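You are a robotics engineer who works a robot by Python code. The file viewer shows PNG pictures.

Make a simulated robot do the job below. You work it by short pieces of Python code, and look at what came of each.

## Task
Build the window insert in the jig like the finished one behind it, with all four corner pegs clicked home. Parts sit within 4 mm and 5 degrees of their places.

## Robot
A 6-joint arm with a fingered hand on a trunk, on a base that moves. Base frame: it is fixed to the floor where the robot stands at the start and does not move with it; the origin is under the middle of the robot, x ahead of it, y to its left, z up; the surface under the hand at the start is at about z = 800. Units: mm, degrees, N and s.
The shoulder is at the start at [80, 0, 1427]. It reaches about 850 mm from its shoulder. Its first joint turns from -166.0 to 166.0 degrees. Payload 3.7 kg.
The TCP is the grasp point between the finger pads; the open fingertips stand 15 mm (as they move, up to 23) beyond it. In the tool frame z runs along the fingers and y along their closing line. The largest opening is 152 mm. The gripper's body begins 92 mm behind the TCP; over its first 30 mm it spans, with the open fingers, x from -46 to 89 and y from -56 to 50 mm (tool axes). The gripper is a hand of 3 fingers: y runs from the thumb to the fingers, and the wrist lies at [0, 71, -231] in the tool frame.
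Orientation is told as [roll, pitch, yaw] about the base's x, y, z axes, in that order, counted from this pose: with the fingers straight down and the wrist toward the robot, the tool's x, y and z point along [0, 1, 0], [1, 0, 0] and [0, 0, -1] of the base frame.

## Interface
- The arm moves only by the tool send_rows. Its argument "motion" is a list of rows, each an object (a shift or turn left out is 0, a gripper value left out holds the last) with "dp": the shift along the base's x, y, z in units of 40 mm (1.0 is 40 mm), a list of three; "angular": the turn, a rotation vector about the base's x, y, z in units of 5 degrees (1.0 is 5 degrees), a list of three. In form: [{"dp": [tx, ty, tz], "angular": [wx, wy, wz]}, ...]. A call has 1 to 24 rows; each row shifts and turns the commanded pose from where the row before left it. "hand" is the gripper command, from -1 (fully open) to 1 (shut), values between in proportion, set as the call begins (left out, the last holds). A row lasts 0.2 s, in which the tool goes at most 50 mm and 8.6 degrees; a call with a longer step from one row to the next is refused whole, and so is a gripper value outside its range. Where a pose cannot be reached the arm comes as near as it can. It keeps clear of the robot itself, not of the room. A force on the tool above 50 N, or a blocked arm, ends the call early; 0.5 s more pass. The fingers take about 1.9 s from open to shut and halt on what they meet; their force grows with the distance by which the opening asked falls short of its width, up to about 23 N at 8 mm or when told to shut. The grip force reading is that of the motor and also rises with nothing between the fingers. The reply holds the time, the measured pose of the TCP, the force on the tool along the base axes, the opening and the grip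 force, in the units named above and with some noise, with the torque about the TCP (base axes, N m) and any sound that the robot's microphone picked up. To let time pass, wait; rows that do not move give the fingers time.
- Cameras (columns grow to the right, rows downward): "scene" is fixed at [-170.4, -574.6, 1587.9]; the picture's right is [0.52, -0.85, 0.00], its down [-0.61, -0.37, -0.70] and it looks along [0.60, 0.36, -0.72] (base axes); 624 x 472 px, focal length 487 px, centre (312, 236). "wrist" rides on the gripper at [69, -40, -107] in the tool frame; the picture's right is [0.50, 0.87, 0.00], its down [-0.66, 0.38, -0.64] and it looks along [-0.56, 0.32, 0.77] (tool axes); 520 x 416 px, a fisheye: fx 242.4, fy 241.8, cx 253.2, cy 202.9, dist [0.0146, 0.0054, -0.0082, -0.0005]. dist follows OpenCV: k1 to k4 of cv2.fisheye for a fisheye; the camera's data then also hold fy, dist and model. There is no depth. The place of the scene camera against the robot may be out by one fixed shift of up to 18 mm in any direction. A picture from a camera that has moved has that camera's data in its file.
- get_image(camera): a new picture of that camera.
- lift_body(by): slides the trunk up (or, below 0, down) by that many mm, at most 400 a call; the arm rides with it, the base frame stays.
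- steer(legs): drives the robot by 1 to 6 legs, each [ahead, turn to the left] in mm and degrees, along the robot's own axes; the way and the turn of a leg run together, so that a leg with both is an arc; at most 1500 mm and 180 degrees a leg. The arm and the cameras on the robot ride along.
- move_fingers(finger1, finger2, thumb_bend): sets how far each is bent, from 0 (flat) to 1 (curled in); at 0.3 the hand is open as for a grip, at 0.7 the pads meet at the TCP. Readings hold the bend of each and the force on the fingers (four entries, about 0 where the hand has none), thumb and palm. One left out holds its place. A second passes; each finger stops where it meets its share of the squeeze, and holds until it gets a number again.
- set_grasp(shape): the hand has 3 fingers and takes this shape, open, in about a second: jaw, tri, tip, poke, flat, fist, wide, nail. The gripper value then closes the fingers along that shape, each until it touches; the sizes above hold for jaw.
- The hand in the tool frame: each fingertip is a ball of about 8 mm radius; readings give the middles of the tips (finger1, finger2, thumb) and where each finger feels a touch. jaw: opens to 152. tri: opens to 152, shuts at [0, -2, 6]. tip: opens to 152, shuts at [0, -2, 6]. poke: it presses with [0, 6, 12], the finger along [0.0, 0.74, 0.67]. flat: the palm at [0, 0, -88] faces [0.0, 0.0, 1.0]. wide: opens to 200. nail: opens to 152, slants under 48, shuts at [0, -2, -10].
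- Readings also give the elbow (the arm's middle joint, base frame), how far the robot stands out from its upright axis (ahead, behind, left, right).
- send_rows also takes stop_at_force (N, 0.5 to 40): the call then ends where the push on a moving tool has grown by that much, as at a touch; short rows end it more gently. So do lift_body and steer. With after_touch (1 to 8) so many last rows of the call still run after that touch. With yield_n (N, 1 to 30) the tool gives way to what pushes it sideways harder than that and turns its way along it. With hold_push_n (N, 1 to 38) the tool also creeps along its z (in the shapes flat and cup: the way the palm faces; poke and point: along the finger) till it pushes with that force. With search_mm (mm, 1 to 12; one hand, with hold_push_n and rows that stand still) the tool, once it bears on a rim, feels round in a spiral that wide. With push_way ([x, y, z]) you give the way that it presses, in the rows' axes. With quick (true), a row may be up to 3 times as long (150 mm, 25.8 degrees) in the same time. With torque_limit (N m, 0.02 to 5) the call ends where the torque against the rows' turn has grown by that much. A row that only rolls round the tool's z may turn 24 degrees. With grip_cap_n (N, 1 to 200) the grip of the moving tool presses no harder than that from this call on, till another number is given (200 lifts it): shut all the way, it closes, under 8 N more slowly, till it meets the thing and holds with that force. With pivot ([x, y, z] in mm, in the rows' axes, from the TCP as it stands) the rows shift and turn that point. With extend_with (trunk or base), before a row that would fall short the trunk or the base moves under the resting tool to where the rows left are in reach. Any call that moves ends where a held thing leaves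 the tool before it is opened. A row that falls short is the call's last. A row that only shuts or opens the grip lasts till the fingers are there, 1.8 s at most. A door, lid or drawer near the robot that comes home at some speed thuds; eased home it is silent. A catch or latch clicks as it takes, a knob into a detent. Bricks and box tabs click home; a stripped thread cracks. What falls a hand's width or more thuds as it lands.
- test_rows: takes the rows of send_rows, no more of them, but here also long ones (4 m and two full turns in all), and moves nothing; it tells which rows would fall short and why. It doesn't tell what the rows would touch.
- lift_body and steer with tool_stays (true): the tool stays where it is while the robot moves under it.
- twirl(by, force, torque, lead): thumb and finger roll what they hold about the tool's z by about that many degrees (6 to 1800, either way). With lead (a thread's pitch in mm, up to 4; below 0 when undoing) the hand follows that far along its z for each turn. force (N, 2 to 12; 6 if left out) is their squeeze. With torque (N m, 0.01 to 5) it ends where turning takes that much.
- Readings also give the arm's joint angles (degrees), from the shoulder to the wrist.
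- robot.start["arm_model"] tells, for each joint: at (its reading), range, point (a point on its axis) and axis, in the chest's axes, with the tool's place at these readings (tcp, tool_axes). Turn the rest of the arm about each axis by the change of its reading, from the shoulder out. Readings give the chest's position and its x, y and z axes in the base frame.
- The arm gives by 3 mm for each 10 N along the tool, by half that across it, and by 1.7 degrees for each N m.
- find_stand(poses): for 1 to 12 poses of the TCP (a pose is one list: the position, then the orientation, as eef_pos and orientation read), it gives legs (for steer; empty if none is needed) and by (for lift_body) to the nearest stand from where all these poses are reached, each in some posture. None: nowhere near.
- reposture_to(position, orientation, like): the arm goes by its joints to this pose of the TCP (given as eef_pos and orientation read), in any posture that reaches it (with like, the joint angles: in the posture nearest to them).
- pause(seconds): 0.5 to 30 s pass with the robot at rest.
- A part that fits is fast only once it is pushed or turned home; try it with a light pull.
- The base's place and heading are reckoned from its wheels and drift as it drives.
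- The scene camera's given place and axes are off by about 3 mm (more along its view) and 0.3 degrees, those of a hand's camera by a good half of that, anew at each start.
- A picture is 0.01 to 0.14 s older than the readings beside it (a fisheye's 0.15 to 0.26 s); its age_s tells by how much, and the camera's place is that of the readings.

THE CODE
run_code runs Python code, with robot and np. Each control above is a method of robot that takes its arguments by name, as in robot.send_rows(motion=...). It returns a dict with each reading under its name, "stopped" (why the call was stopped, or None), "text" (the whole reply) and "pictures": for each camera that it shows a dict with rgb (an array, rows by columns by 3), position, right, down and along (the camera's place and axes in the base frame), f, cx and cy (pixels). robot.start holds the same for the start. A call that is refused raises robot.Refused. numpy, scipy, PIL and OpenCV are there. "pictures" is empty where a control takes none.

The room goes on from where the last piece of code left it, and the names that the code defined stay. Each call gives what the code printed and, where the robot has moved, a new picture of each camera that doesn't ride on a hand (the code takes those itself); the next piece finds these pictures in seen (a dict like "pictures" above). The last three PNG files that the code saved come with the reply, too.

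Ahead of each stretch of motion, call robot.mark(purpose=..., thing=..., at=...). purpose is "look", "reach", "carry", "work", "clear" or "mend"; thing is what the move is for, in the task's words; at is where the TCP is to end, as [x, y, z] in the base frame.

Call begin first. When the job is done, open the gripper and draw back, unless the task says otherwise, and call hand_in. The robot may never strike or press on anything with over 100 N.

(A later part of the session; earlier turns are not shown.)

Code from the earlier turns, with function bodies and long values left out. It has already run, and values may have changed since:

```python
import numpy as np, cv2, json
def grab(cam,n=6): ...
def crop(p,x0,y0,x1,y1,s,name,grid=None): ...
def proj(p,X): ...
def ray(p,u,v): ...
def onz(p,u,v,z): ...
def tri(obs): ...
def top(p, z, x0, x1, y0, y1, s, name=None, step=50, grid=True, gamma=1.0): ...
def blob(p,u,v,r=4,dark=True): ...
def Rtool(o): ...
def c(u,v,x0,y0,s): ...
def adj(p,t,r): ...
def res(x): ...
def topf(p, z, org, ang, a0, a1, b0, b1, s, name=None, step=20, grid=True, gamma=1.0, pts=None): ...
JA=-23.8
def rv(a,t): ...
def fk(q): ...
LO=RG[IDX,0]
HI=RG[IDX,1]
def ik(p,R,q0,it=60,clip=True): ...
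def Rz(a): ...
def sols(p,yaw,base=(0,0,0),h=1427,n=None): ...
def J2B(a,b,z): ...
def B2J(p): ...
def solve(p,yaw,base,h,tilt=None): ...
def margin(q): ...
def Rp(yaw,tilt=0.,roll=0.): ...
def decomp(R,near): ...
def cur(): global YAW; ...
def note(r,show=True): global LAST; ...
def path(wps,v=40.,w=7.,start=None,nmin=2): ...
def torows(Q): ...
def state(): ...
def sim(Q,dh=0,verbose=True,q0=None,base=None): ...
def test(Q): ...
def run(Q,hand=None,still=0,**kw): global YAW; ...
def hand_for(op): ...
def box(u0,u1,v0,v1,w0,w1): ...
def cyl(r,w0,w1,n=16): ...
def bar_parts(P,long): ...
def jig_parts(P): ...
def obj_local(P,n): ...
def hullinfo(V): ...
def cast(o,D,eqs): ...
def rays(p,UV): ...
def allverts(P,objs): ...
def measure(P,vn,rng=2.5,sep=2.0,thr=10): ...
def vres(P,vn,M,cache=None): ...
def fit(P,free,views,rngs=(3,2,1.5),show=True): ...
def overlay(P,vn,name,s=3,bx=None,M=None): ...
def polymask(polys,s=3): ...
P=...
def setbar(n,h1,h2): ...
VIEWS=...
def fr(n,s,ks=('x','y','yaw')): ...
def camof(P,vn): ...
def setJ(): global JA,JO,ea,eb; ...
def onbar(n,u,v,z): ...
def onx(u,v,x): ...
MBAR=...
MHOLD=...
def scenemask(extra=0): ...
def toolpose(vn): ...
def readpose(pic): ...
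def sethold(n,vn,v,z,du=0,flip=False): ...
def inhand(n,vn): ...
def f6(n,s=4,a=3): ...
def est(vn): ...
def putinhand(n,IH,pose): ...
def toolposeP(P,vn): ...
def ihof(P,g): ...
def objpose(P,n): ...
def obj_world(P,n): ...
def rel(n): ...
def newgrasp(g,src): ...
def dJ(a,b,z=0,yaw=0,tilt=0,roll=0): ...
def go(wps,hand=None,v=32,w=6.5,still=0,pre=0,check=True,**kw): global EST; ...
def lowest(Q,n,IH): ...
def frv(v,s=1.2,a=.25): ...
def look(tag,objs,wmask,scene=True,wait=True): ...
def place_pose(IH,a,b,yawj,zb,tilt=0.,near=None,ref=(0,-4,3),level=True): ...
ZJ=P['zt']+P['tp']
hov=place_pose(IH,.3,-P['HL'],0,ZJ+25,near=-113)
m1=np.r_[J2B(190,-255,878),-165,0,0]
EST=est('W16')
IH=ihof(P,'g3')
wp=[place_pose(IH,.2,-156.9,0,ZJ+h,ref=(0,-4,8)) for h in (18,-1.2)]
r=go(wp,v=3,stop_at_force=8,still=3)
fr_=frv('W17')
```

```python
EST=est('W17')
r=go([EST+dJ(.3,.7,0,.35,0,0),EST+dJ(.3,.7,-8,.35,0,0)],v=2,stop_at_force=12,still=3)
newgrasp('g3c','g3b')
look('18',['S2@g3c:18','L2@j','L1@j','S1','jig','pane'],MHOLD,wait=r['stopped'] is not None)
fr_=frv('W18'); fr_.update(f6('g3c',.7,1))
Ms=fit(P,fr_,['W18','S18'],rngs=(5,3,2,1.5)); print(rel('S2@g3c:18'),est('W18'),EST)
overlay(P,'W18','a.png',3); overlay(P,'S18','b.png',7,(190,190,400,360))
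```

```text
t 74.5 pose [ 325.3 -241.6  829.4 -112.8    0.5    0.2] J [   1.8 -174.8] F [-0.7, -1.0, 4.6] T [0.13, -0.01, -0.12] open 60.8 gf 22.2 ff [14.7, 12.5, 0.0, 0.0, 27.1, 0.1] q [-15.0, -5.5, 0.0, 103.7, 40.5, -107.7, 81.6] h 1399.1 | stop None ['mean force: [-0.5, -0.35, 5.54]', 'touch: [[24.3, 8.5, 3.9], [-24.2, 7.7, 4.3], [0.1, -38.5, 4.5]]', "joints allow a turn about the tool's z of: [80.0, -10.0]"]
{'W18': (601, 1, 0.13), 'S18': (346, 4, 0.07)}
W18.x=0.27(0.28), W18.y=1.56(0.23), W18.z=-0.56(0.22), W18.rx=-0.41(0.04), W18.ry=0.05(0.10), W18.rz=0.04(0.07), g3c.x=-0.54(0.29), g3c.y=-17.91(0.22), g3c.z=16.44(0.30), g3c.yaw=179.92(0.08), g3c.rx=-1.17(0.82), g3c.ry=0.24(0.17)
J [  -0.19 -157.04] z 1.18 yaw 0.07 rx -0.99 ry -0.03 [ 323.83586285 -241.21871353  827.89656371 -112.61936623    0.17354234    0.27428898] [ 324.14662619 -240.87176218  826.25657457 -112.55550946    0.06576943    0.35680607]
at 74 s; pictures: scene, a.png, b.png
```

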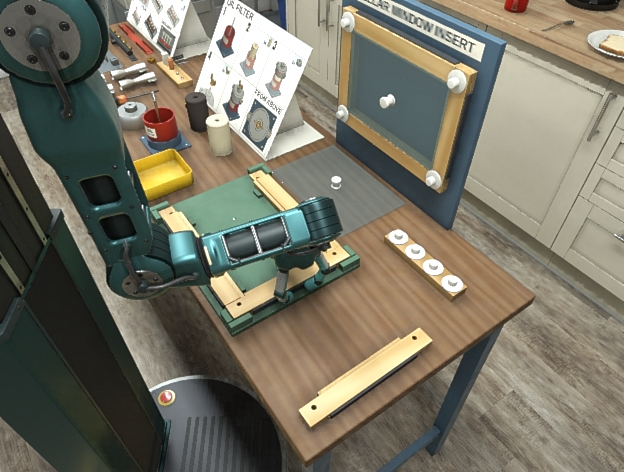

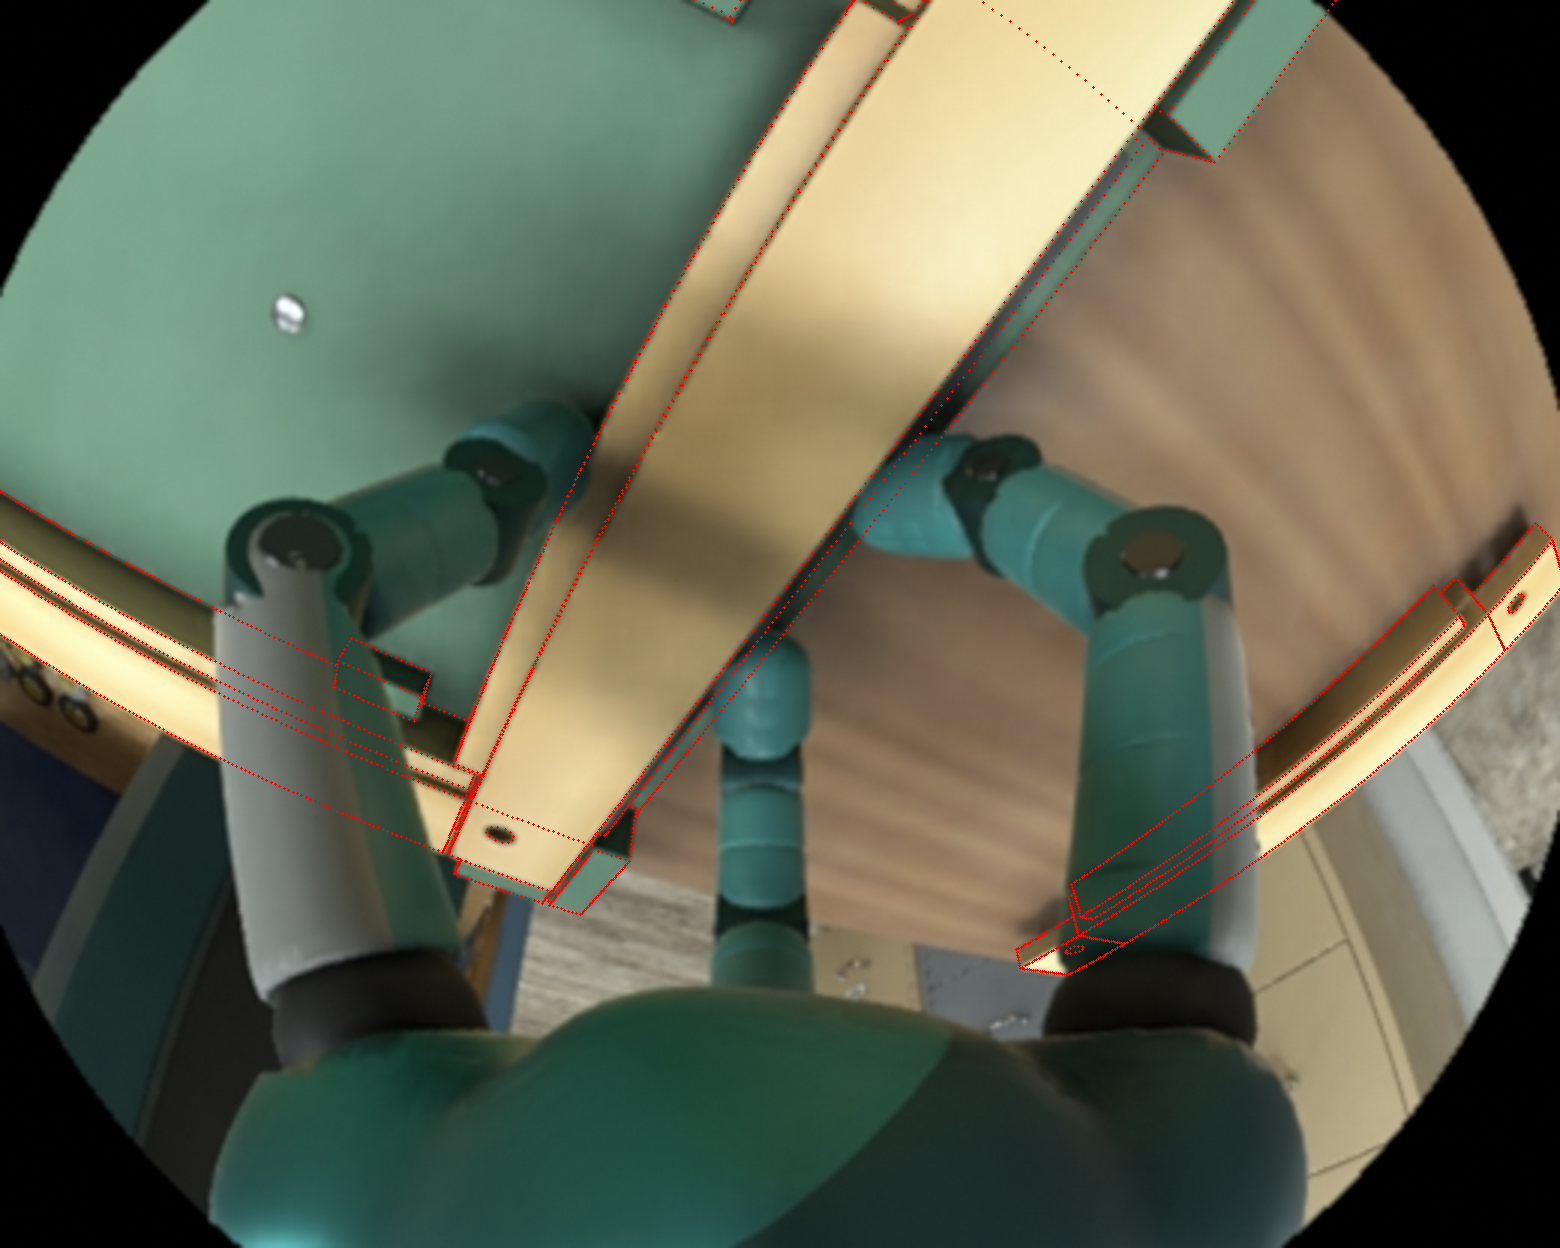

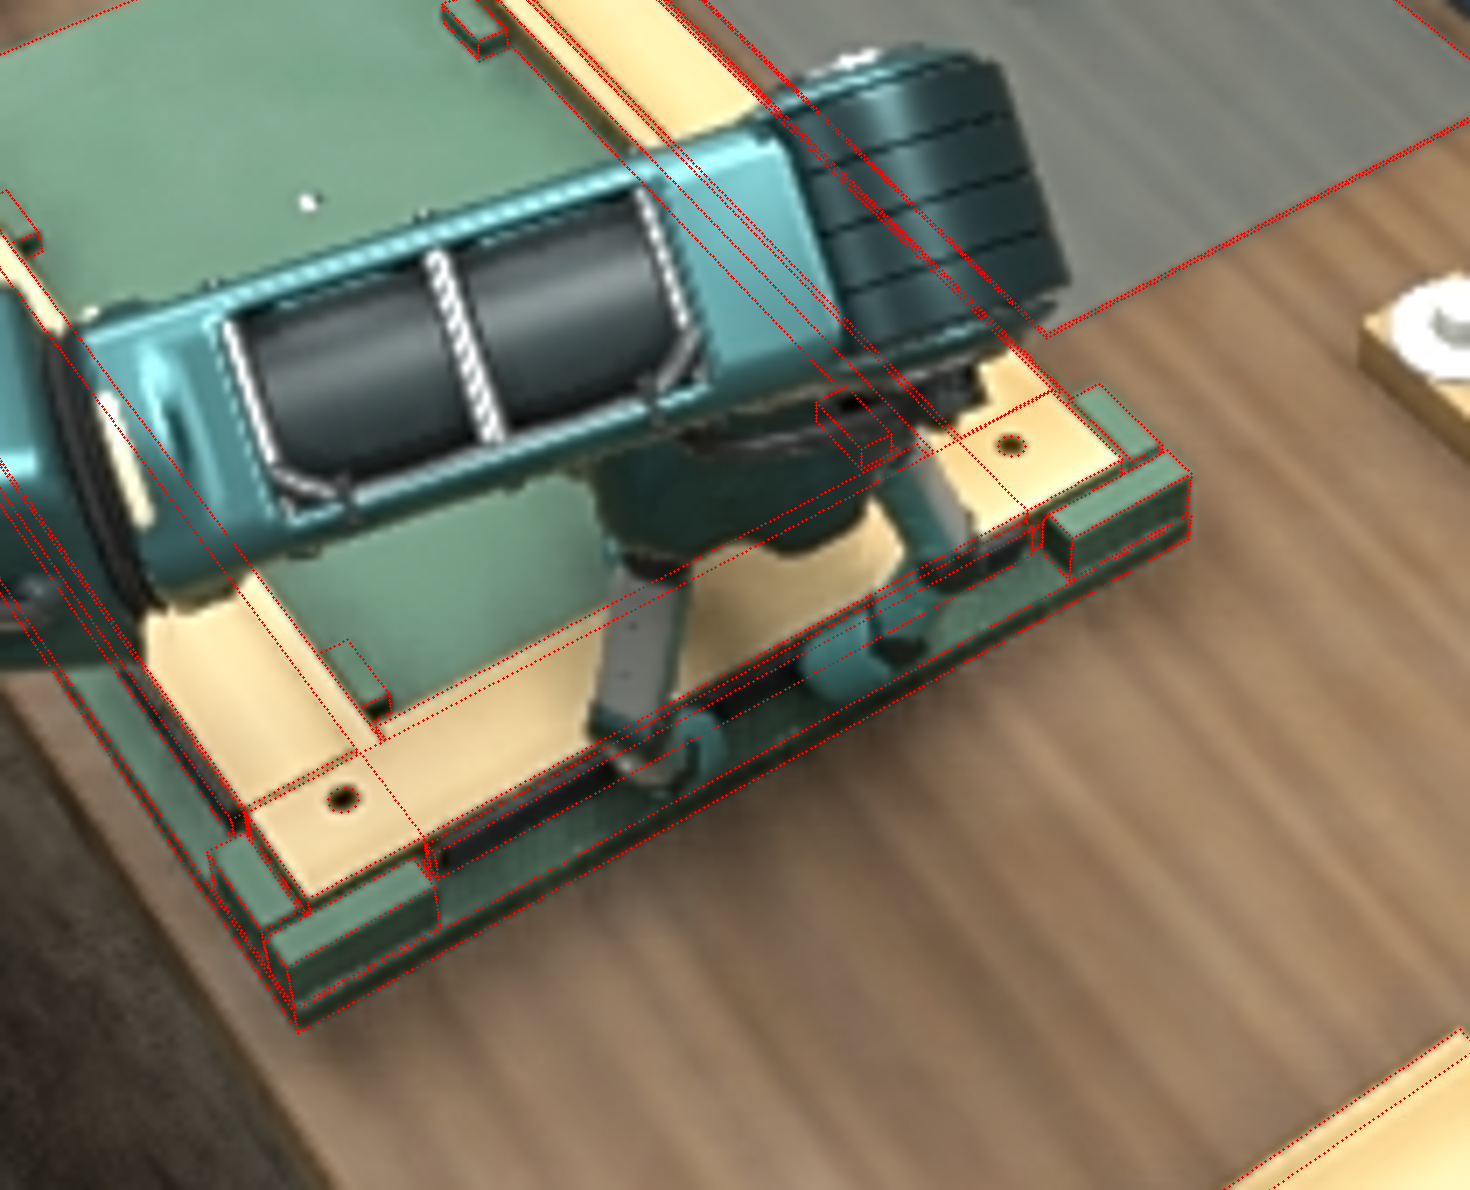

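```python
P.update({'S2@j.x':-.2,'S2@j.y':-157.0,'S2@j.z':1.1,'S2@j.yaw':0})
g=onbar('S1',0,-17.4,816.3); gy=P['S1.yaw']-90
ch,hd=state(); bs=lambda h:(np.r_[ch[:2],h],hd)
IH=ihof(P,'g3')
def hrange(x,q0):
    o=[]
    for h in range(1280,1480,5):
        B=Rz(hd); q,e=ik(B.T@(x[:3]-np.r_[ch[:2],h]),B.T@Rp(*x[3:]),q0,clip=False)
        if e<.2 and q[2]>24 and np.minimum(q-LO,HI-q).min()>2: o.append(h)
    return (o[0],o[-1]) if o else None
for nm,x,q0 in [('S1',np.r_[g,gy,0,0],[20,25,45,25,-100,35]),('S1+',np.r_[g[:2],848,gy,0,0],[20,25,45,25,-100,35]),
  ('left+',place_pose(IH,0,156.8,180,ZJ+25,near=67),[-90,38,35,-20,-103,-30]),('left',place_pose(IH,0,156.8,180,ZJ,near=67),[-90,38,35,-20,-103,-30])]:
    print(nm,x.round(),hrange(x,q0))
```

```text
S1 [ 234. -461.  816. -112.    0.    0.] (1430, 1475)
S1+ [ 234. -461.  848. -112.    0.    0.] (1460, 1475)
left+ [459.  82. 852.  67.   0.   0.] (1420, 1440)
left [459.  82. 827.  67.   0.   0.] (1395, 1415)
at 74 s; pictures: none, as the robot has not moved
```

```python
EST=est('W18'); EST[2]-=1.6
robot.mark(purpose="clear",thing="first short bar of the window insert",at=(EST[:3]+[0,0,70]).round().tolist())
note(robot.send_rows(motion=[{'dp':[0,0,0]}],hand=hand_for(80)))
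r=note(robot.lift_body(by=76)); EST[2]+=76
robot.mark(purpose="reach",thing="second short bar of the window insert",at=g.round().tolist())
pre=np.r_[g[:2],848,gy,0,0]; mid=(EST+pre)/2; mid[2]=880; mid[4]=-2
Q=path([mid,pre],start=EST,v=38); sim(Q)
r=go([mid,pre],v=38,still=3); print(r['fingertips'])
look('19',['S2@j','L2@j','L1@j','S1','jig','pane'],MBAR,wait=False)
fr_=frv('W19'); fr_.update(fr('S2@j',1,('x','y','z','yaw')))
Ms=fit(P,fr_,['W19','S19'],rngs=(4,2,1.5)); print(rel('S2@j'),est('W19'),EST)
overlay(P,'W19','a.png',3); overlay(P,'S19','b.png',4,(130,130,540,450))
```

```text
t 76.4 pose [ 325.3 -241.5  829.4 -112.8    0.5    0.2] J [   1.8 -174.7] F [0.1, 0.7, 0.3] T [0.01, 0.02, 0.01] open 80.2 gf 0.1 ff [0.0, 0.0, 0.0, 0.1, 0.0, 0.1] q [-15.0, -5.5, 0.0, 103.8, 40.5, -107.7, 81.6] h 1399.1 | stop None ['mean force: [-0.11, -0.6, 0.61]', "joints allow a turn about the tool's z of: [80.0, -10.0]"]
t 77.8 pose [ 325.2 -241.5  904.2 -112.8    0.5    0.2] J [   1.7 -174.7] F [-1.1, -0.1, 0.2] T [-0.02, 0.01, 0.01] open 79.5 gf 0.0 ff [0.0, 0.1, 0.0, 0.0, 0.0, 0.0] q [-15.0, -5.5, 0.0, 103.7, 40.5, -107.7, 81.5] h 1473.9 | stop None []
[ 324 -241  902 -113    0    0] [ -15   -6  104   40 -107   81] e0.0 m7.5 [  95 -135 1131]
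[ 319 -252  901 -113    0    0] [ -13   -5  103   39 -109   79] e0.0 m6.5 [  97 -137 1131]
[ 311 -273  897 -113   -1    0] [  -9   -4  101   38 -110   75] e0.0 m4.7 [ 103 -143 1131]
[ 298 -305  890 -112   -2    0] [  -3   -1   97   36 -112   69] e0.0 m2.5 [ 111 -156 1132]
[ 285 -337  883 -112   -2    0] [   2    2   92   34 -114   63] e0.0 m1.1 [ 119 -172 1134]
[ 272 -368  876 -112   -2    0] [   7    5   86   31 -114   57] e0.0 m0.5 [ 126 -194 1137]
[ 259 -399  867 -112   -2    0] [  11   10   78   29 -114   51] e0.0 m0.9 [ 131 -220 1143]
[ 247 -430  858 -112   -1    0] [  15   15   69   27 -112   46] e0.0 m2.6 [ 136 -251 1154]
[ 238 -451  851 -112    0    0] [  17   19   60   25 -110   42] e0.0 m4.6 [ 138 -275 1164]
[ 234 -461  848 -112    0    0] [  18   22   55   25 -109   39] e0.0 m6.1 [ 139 -289 1171]
t 80.3 pose [ 234.4 -461.8  850.1 -112.1    0.3   -0.1] J [   3.2 -413. ] F [0.6, 0.8, -0.6] T [-0.02, 0.01, 0.0] open 79.5 gf 0.0 ff [0.0, 0.0, 0.1, 0.0, 0.1, 0.1] q [18.1, 22.2, 0.0, 55.4, 25.1, -109.3, 40.0] h 1474.0 | stop None ['mean force: [0.2, -0.31, -0.11]', "joints allow a turn about the tool's z of: [130.0, -220.0]"]
[[40.8, 23.7, 6.8], [-42.7, 24.8, 5.7], [0.1, -48.3, 6.4]]
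{'W19': (135, 0, 0.11), 'S19': (159, 1, 0.11)}
W19.x=0.47(0.96), W19.y=1.31(0.68), W19.z=-0.79(0.61), W19.rx=0.12(0.17), W19.ry=-0.12(0.20), W19.rz=-0.03(0.11), S2@j.x=-0.25(0.52), S2@j.y=-156.31(0.67), S2@j.z=1.58(0.85), S2@j.yaw=-0.12(0.29)
J [  -0.25 -156.31] z 1.58 yaw -0.12 rx 0.00 ry 0.00 [ 234.91202749 -460.5445067   849.7452327  -112.1783171     0.36526564   -0.15362503] [ 233.95589583 -461.39161675  848.         -112.00574057    0.            0.        ]
at 80 s; pictures: scene, a.png, b.png
```

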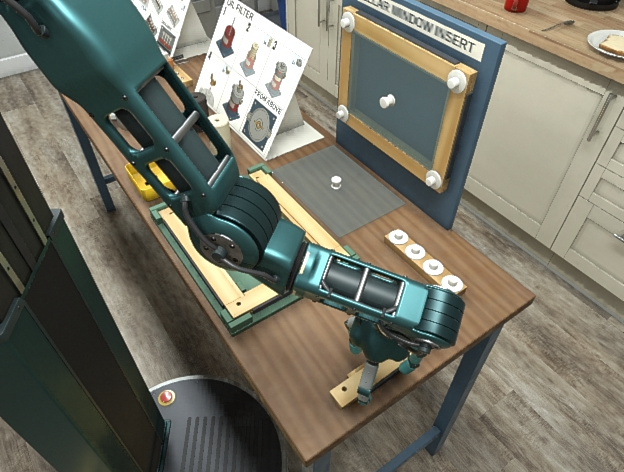

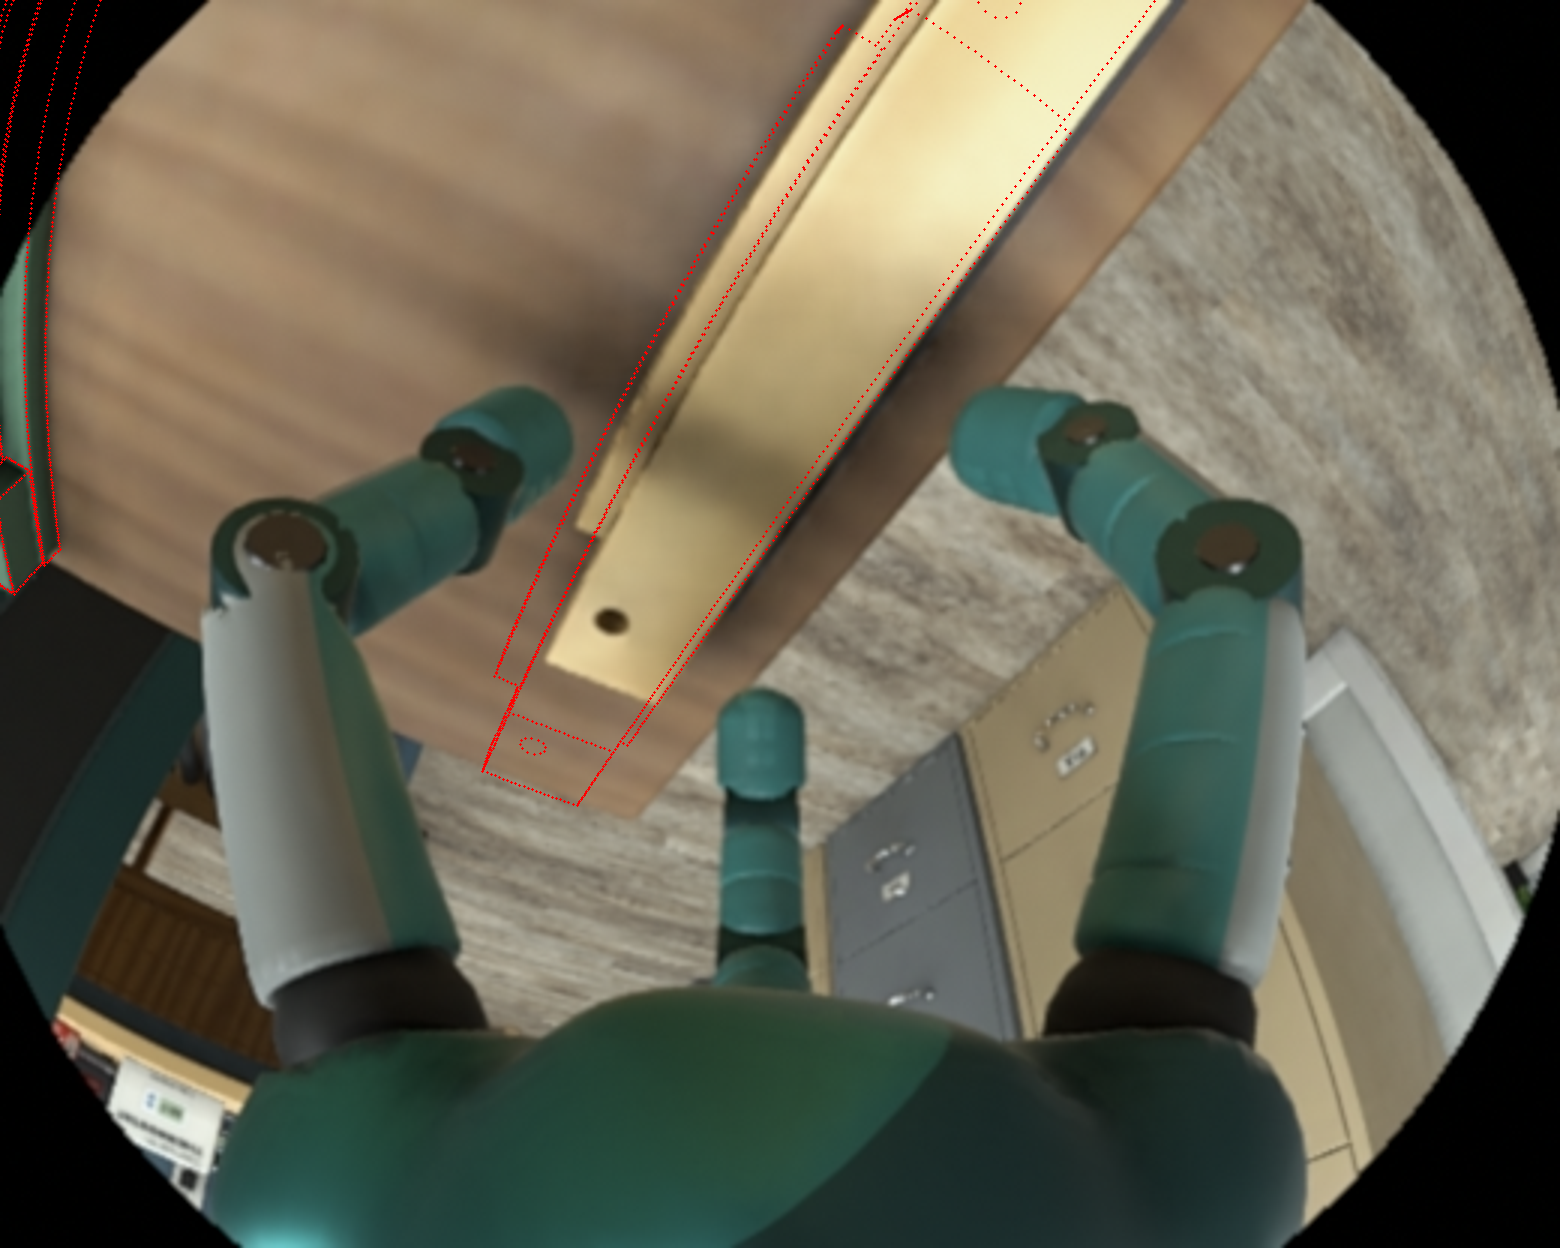

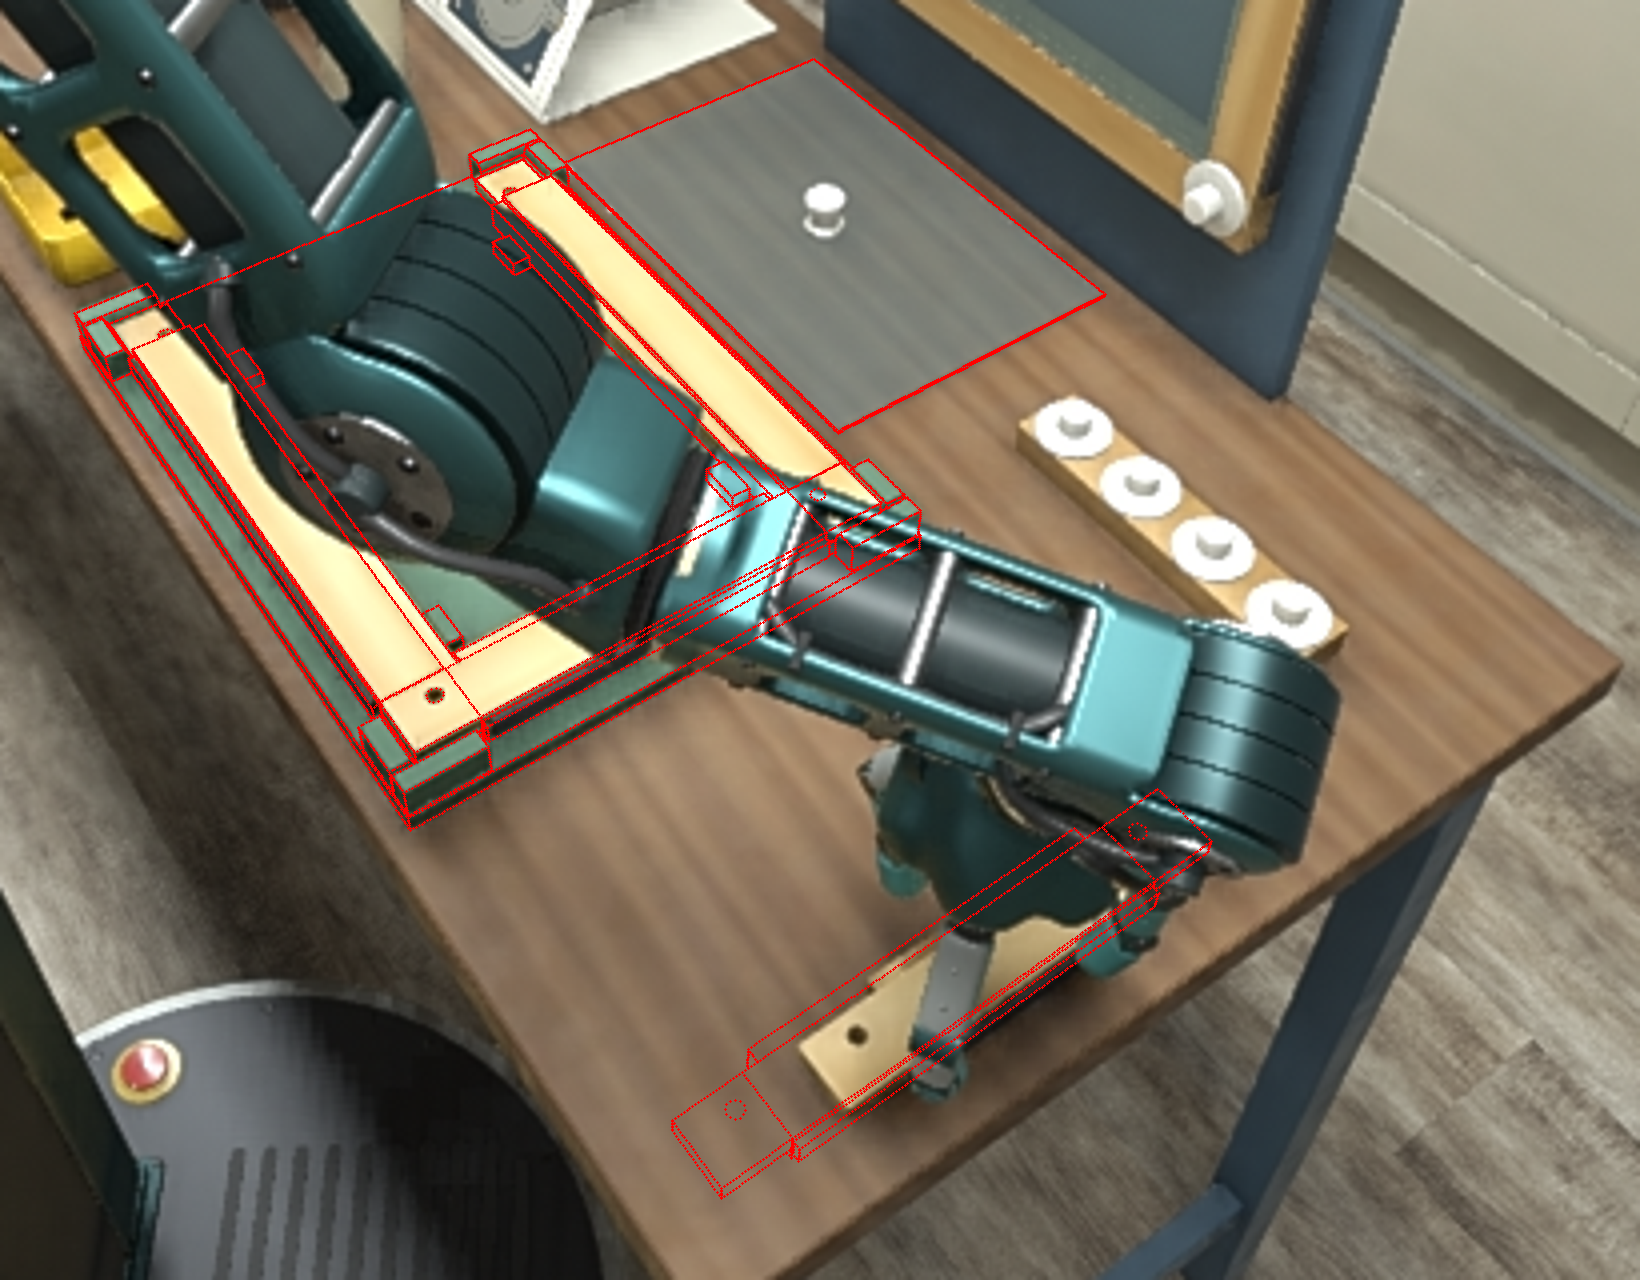

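```python
p=camof(P,'W19'); h1=onz(p,*blob(p,611/3-.5,621/3-.5,7),P['zt']+P['T']); ps=camof(P,'S19'); h2=onz(ps,*blob(ps,130+857/4-.5,130+1035/4-.5,4),P['zt']+P['T'])
print(B2J(h1),B2J(h2))
P['S1@m.yaw']=P['S1.yaw']; y=np.radians(P['S1@m.yaw']); P['S1@m.x'],P['S1@m.y']=h1[:2]+P['HS']*np.array([np.cos(y),np.sin(y)])
look('20',['S2@j','L2@j','L1@j','S1@m','jig','pane'],MBAR)
fr_=frv('W20'); fr_.update(fr('S1@m',4))
Ms=fit(P,fr_,['W20','S20'],rngs=(6,4,2,1.5)); print(rel('S1@m'),est('W20'),EST)
overlay(P,'W20','a.png',3); overlay(P,'S20','b.png',4,(130,130,540,450))
```

```text
[ -48.12996649 -398.6129251 ] [ -49.5765085  -399.71299564]
t 80.8 pose [ 234.4 -462.   850.3 -112.1    0.3   -0.1] J [   3.3 -413.2] F [0.3, -0.1, 0.4] T [0.02, 0.0, 0.03] open 79.5 gf 0.0 ff [0.1, 0.1, 0.1, 0.1, 0.1, 0.0] q [18.1, 22.2, 0.0, 55.4, 25.1, -109.3, 40.0] h 1474.0 | stop None ['mean force: [0.05, 0.04, -0.08]']
{'W20': (138, 1, 0.12), 'S20': (157, 2, 0.1)}
W20.x=0.66(0.82), W20.y=-1.17(0.66), W20.z=1.24(0.67), W20.rx=-0.02(0.16), W20.ry=0.01(0.19), W20.rz=0.03(0.17), S1@m.x=294.50(0.49), S1@m.y=-470.51(0.43), S1@m.yaw=-21.85(0.20)
J [  62.03 -397.78] z -10.08 yaw 0.93 rx 0.00 ry 0.00 [ 234.86865877 -463.48076522  852.07043058 -112.13391376    0.17228427   -0.20827617] [ 233.95589583 -461.39161675  848.         -112.00574057    0.            0.        ]
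at 81 s; pictures: scene, a.png, b.png
```

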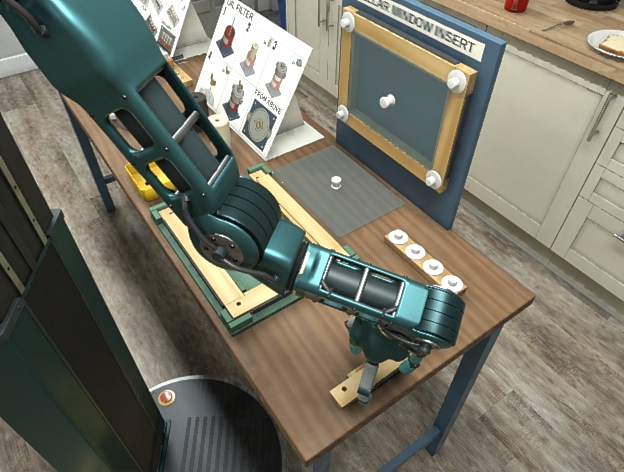

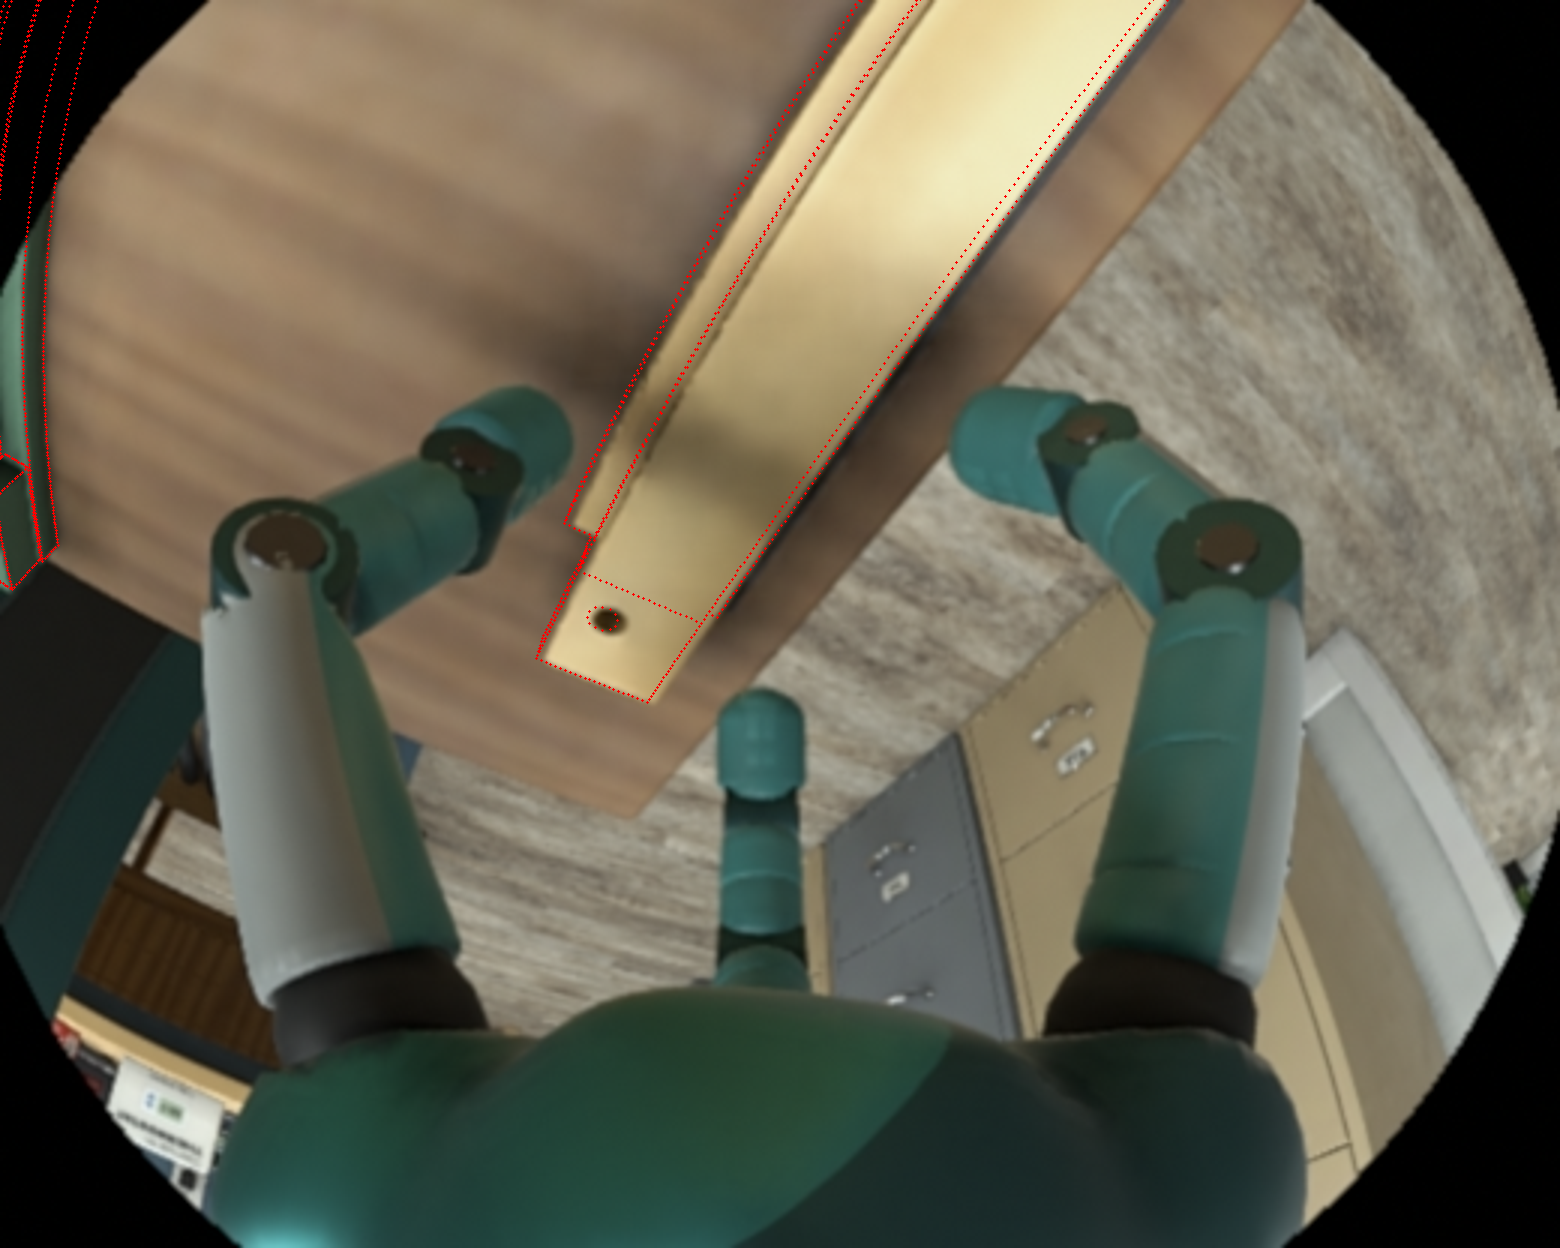

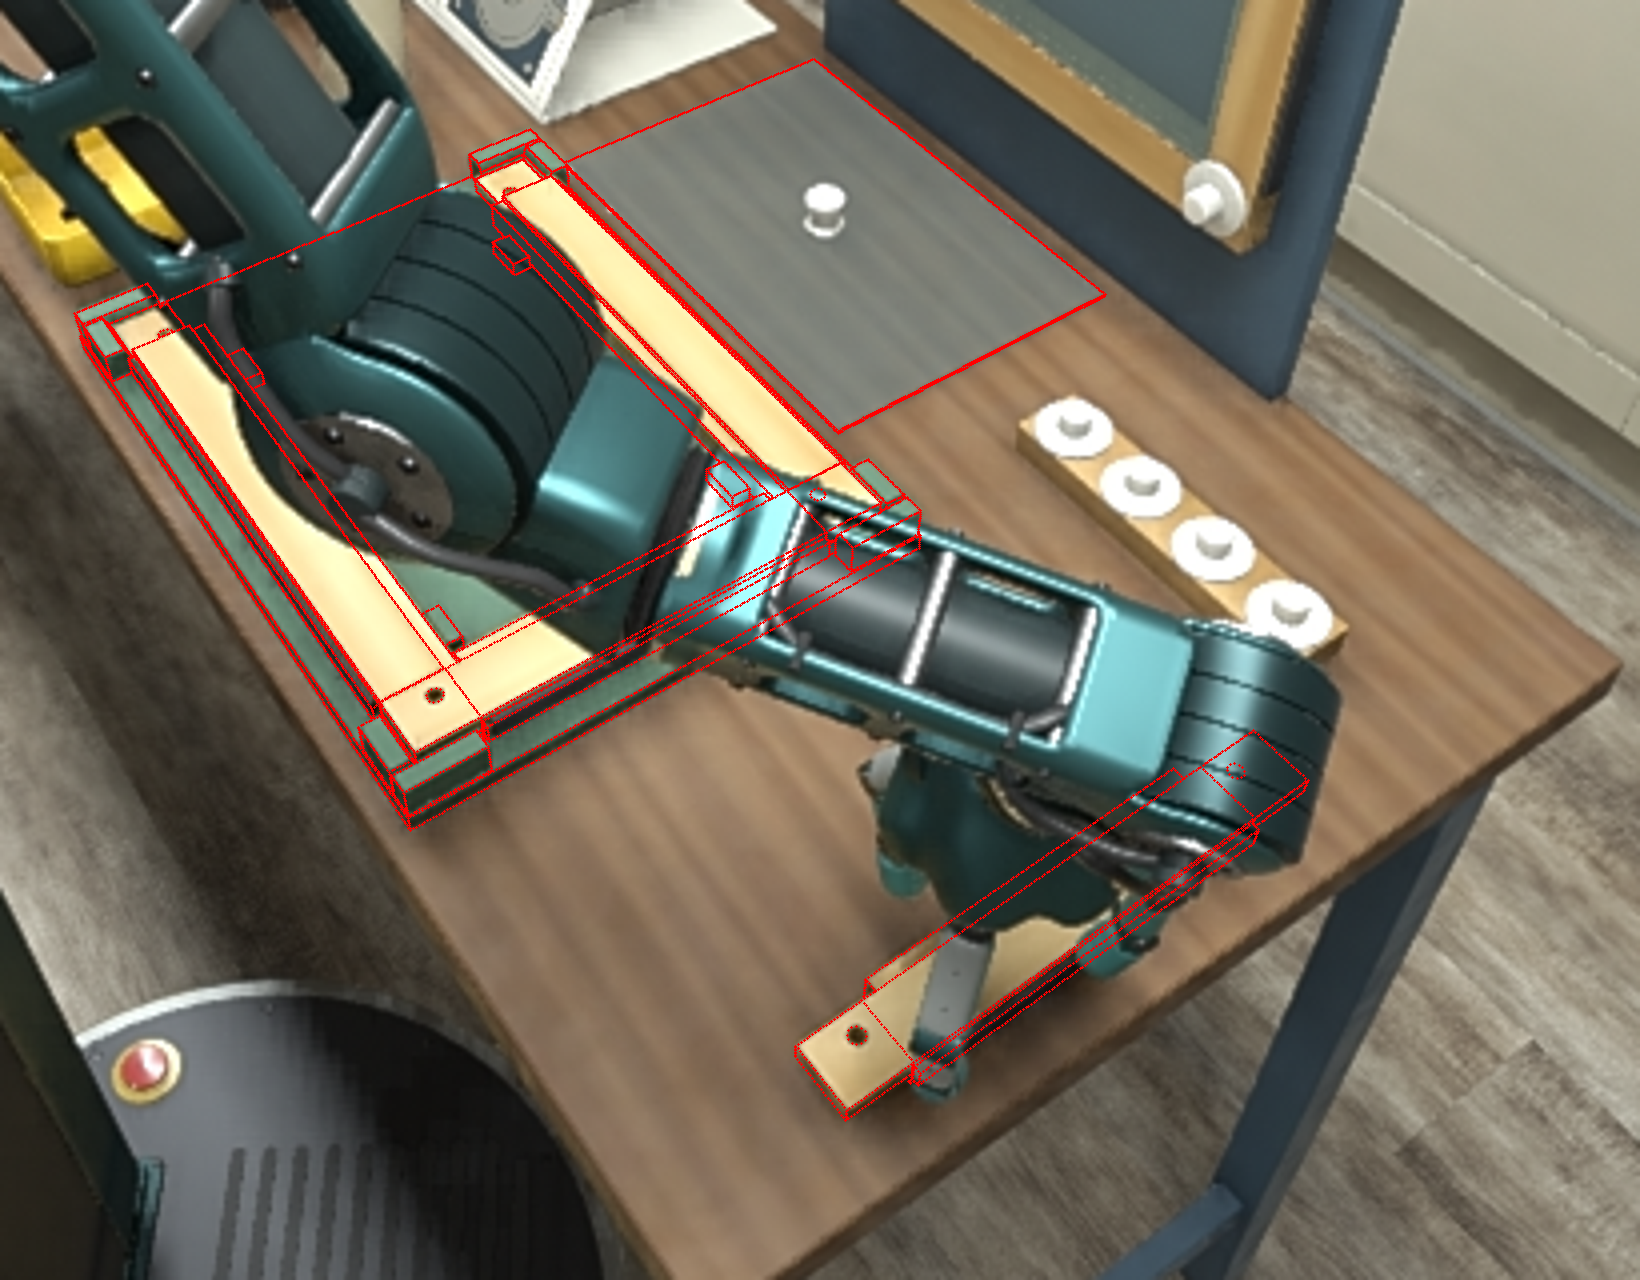

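```python
for k in frv('W20'): P[k]=0
P['W20.y']=.8
P['S1@m.yaw']=JA+.5; P['S1@m.x'],P['S1@m.y'],_=J2B(62.5,-398.2,0)
def lp(n,v): return lambda P:(lambda t,R:t+R@np.array(v(P)))(*objpose(P,n))
VIEWS['W20']['pts']=[(lp('S1@m',lambda P:(-P['HS'],0,P['T'])),np.array(blob(camof(P,'W20'),203,206.5,7)),20),
  (lp('S1@m',lambda P:(-P['HS']-P['en'],P['vi'],P['T'])),np.array(c(544,660,0,0,3)),6),(lp('S1@m',lambda P:(-P['HS']-P['en'],-P['vo'],P['T'])),np.array(c(653,702,0,0,3)),6)]
Ms=fit(P,fr_,['W20','S20'],rngs=(2.5,2,1.5)); print(rel('S1@m'),est('W20'),EST)
overlay(P,'W20','a.png',3)
g=onbar('S1@m',0,-17.4,816.3); gy=P['S1@m.yaw']-90; print(hrange(np.r_[g,gy,0,0],[20,25,45,25,-100,35]))
```

```text
{'W20': (223, 1, 0.09), 'S20': (159, 2, 0.07)}
W20.x=-0.12(0.74), W20.y=0.51(0.59), W20.z=-0.24(0.63), W20.rx=0.06(0.15), W20.ry=0.01(0.19), W20.rz=0.01(0.17), S1@m.x=294.49(0.48), S1@m.y=-470.99(0.42), S1@m.yaw=-22.01(0.19)
J [  62.21 -398.22] z -10.08 yaw 0.76 rx 0.00 ry 0.00 [ 234.08626145 -461.63660565  850.57868762 -112.15069862    0.24359021   -0.23836338] [ 233.95589583 -461.39161675  848.         -112.00574057    0.            0.        ]
(1390, 1450)
at 81 s; pictures: a.png
```

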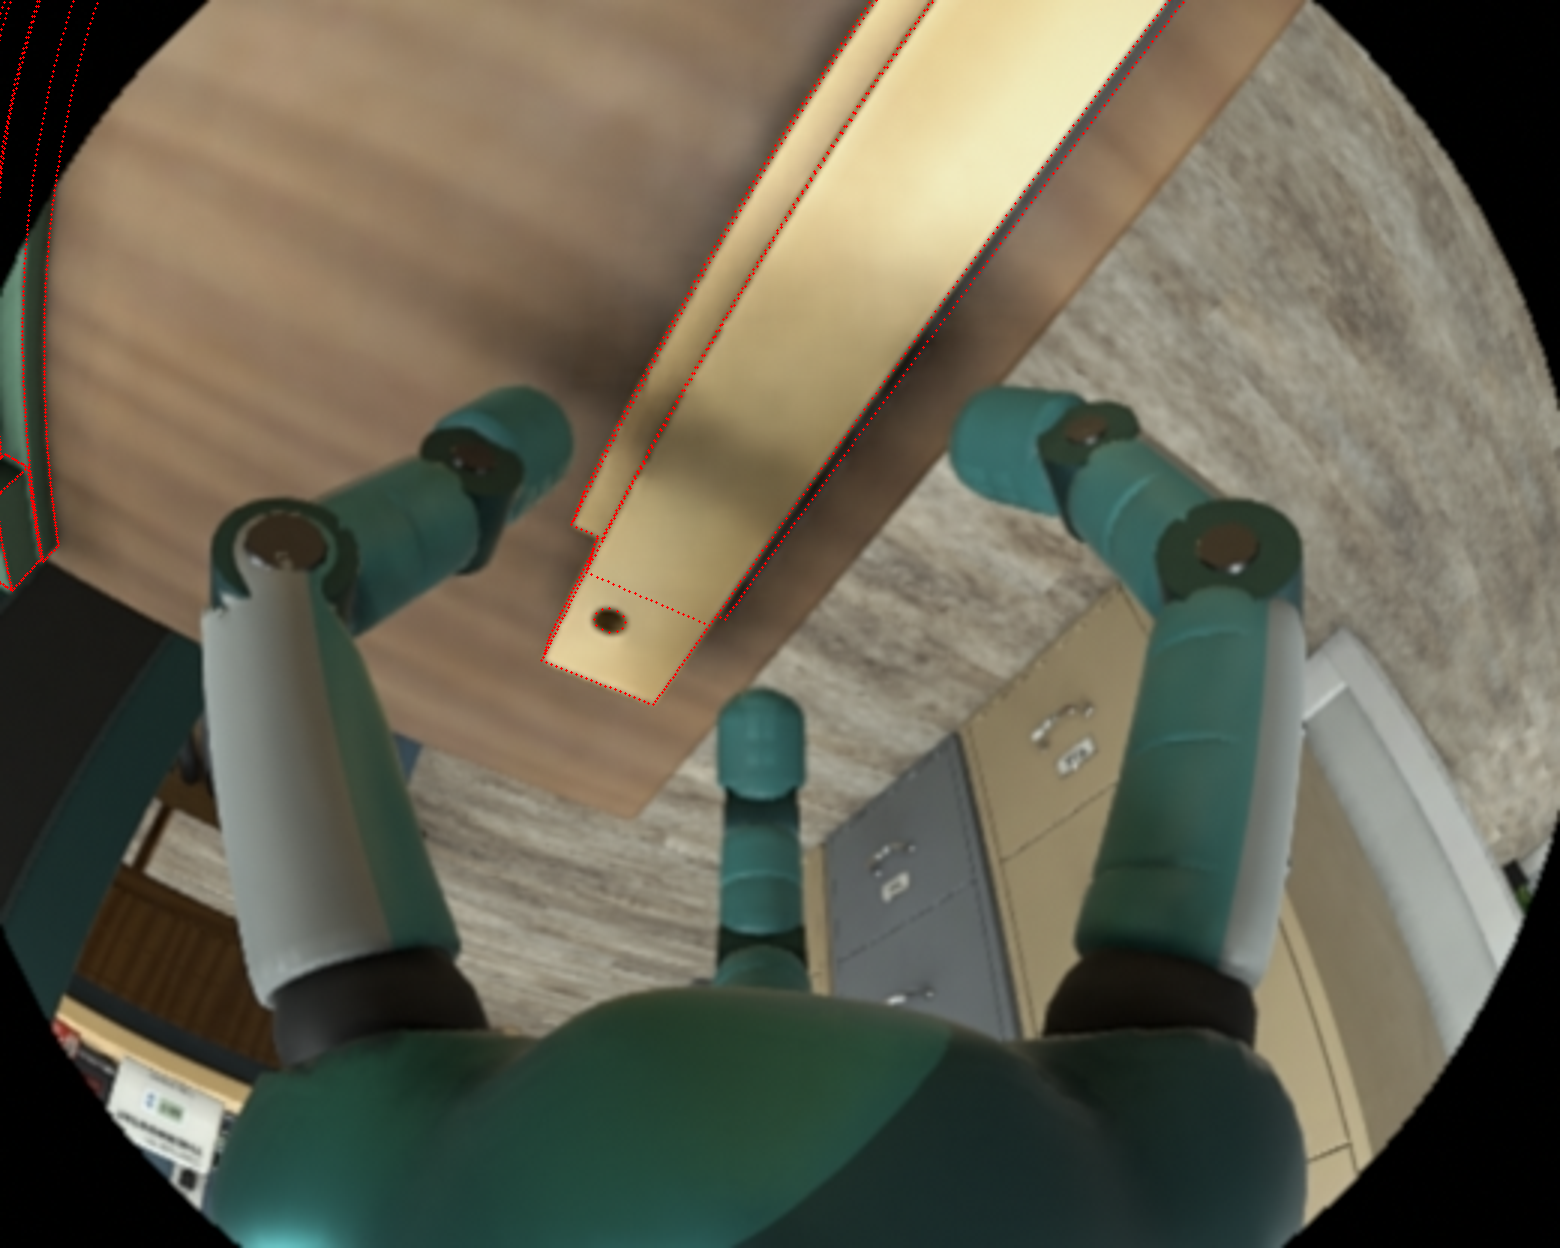

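```python
EST=est('W20')
robot.mark(purpose="reach",thing="second short bar of the window insert",at=g.round().tolist())
r=go([np.r_[g[:2],849,gy]],v=25,still=3)
look('21',['S2@j','L2@j','L1@j','S1@m','jig','pane'],MBAR,wait=False)
fr_=frv('W21'); fr_.update(fr('S1@m',1)); fr_.update(frv('W20'))
Ms=fit(P,fr_,['W21','S21','W20','S20'],rngs=(3,2,1.5)); print(rel('S1@m'),est('W21'),EST)
overlay(P,'W21','a.png',3)
t_,R_=toolpose('W21'); print('bar in tool',R_.T@(objpose(P,'S1@m')[0]-t_))
```

```text
t 82.5 pose [ 288.7 -487.8  848.7 -112.1    0.3   -0.1] J [  63.4 -416. ] F [-0.4, 0.6, -0.3] T [-0.04, 0.0, -0.02] open 79.5 gf 0.0 ff [0.0, 0.1, 0.0, 0.1, 0.1, 0.0] q [12.4, 35.0, 0.0, 31.7, 26.9, -97.2, 40.2] h 1474.0 | stop None ['mean force: [0.26, -0.15, -0.13]', "joints allow a turn about the tool's z of: [120.0, -10.0]"]
{'W21': (256, 1, 0.08), 'S21': (281, 2, 0.09), 'W20': (223, 1, 0.09), 'S20': (157, 2, 0.07)}
W21.x=0.36(0.57), W21.y=0.59(0.47), W21.z=0.37(0.46), W21.rx=0.00(0.11), W21.ry=-0.04(0.14), W21.rz=-0.07(0.11), S1@m.x=294.51(0.31), S1@m.y=-470.91(0.24), S1@m.yaw=-21.99(0.11), W20.x=-0.11(0.68), W20.y=0.57(0.50), W20.z=-0.29(0.61), W20.rx=0.06(0.15), W20.ry=0.02(0.18), W20.rz=0.03(0.12)
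J [  62.19 -398.14] z -10.08 yaw 0.79 rx 0.00 ry 0.00 [ 288.27367765 -486.42106297  849.06637448 -112.12535829    0.16597526   -0.08966079] [ 287.97191413 -487.12196774  849.         -112.01493339    0.            0.        ]
bar in tool [  0.01258592 -16.57425924  48.87289247]
at 83 s; pictures: scene, a.png
```

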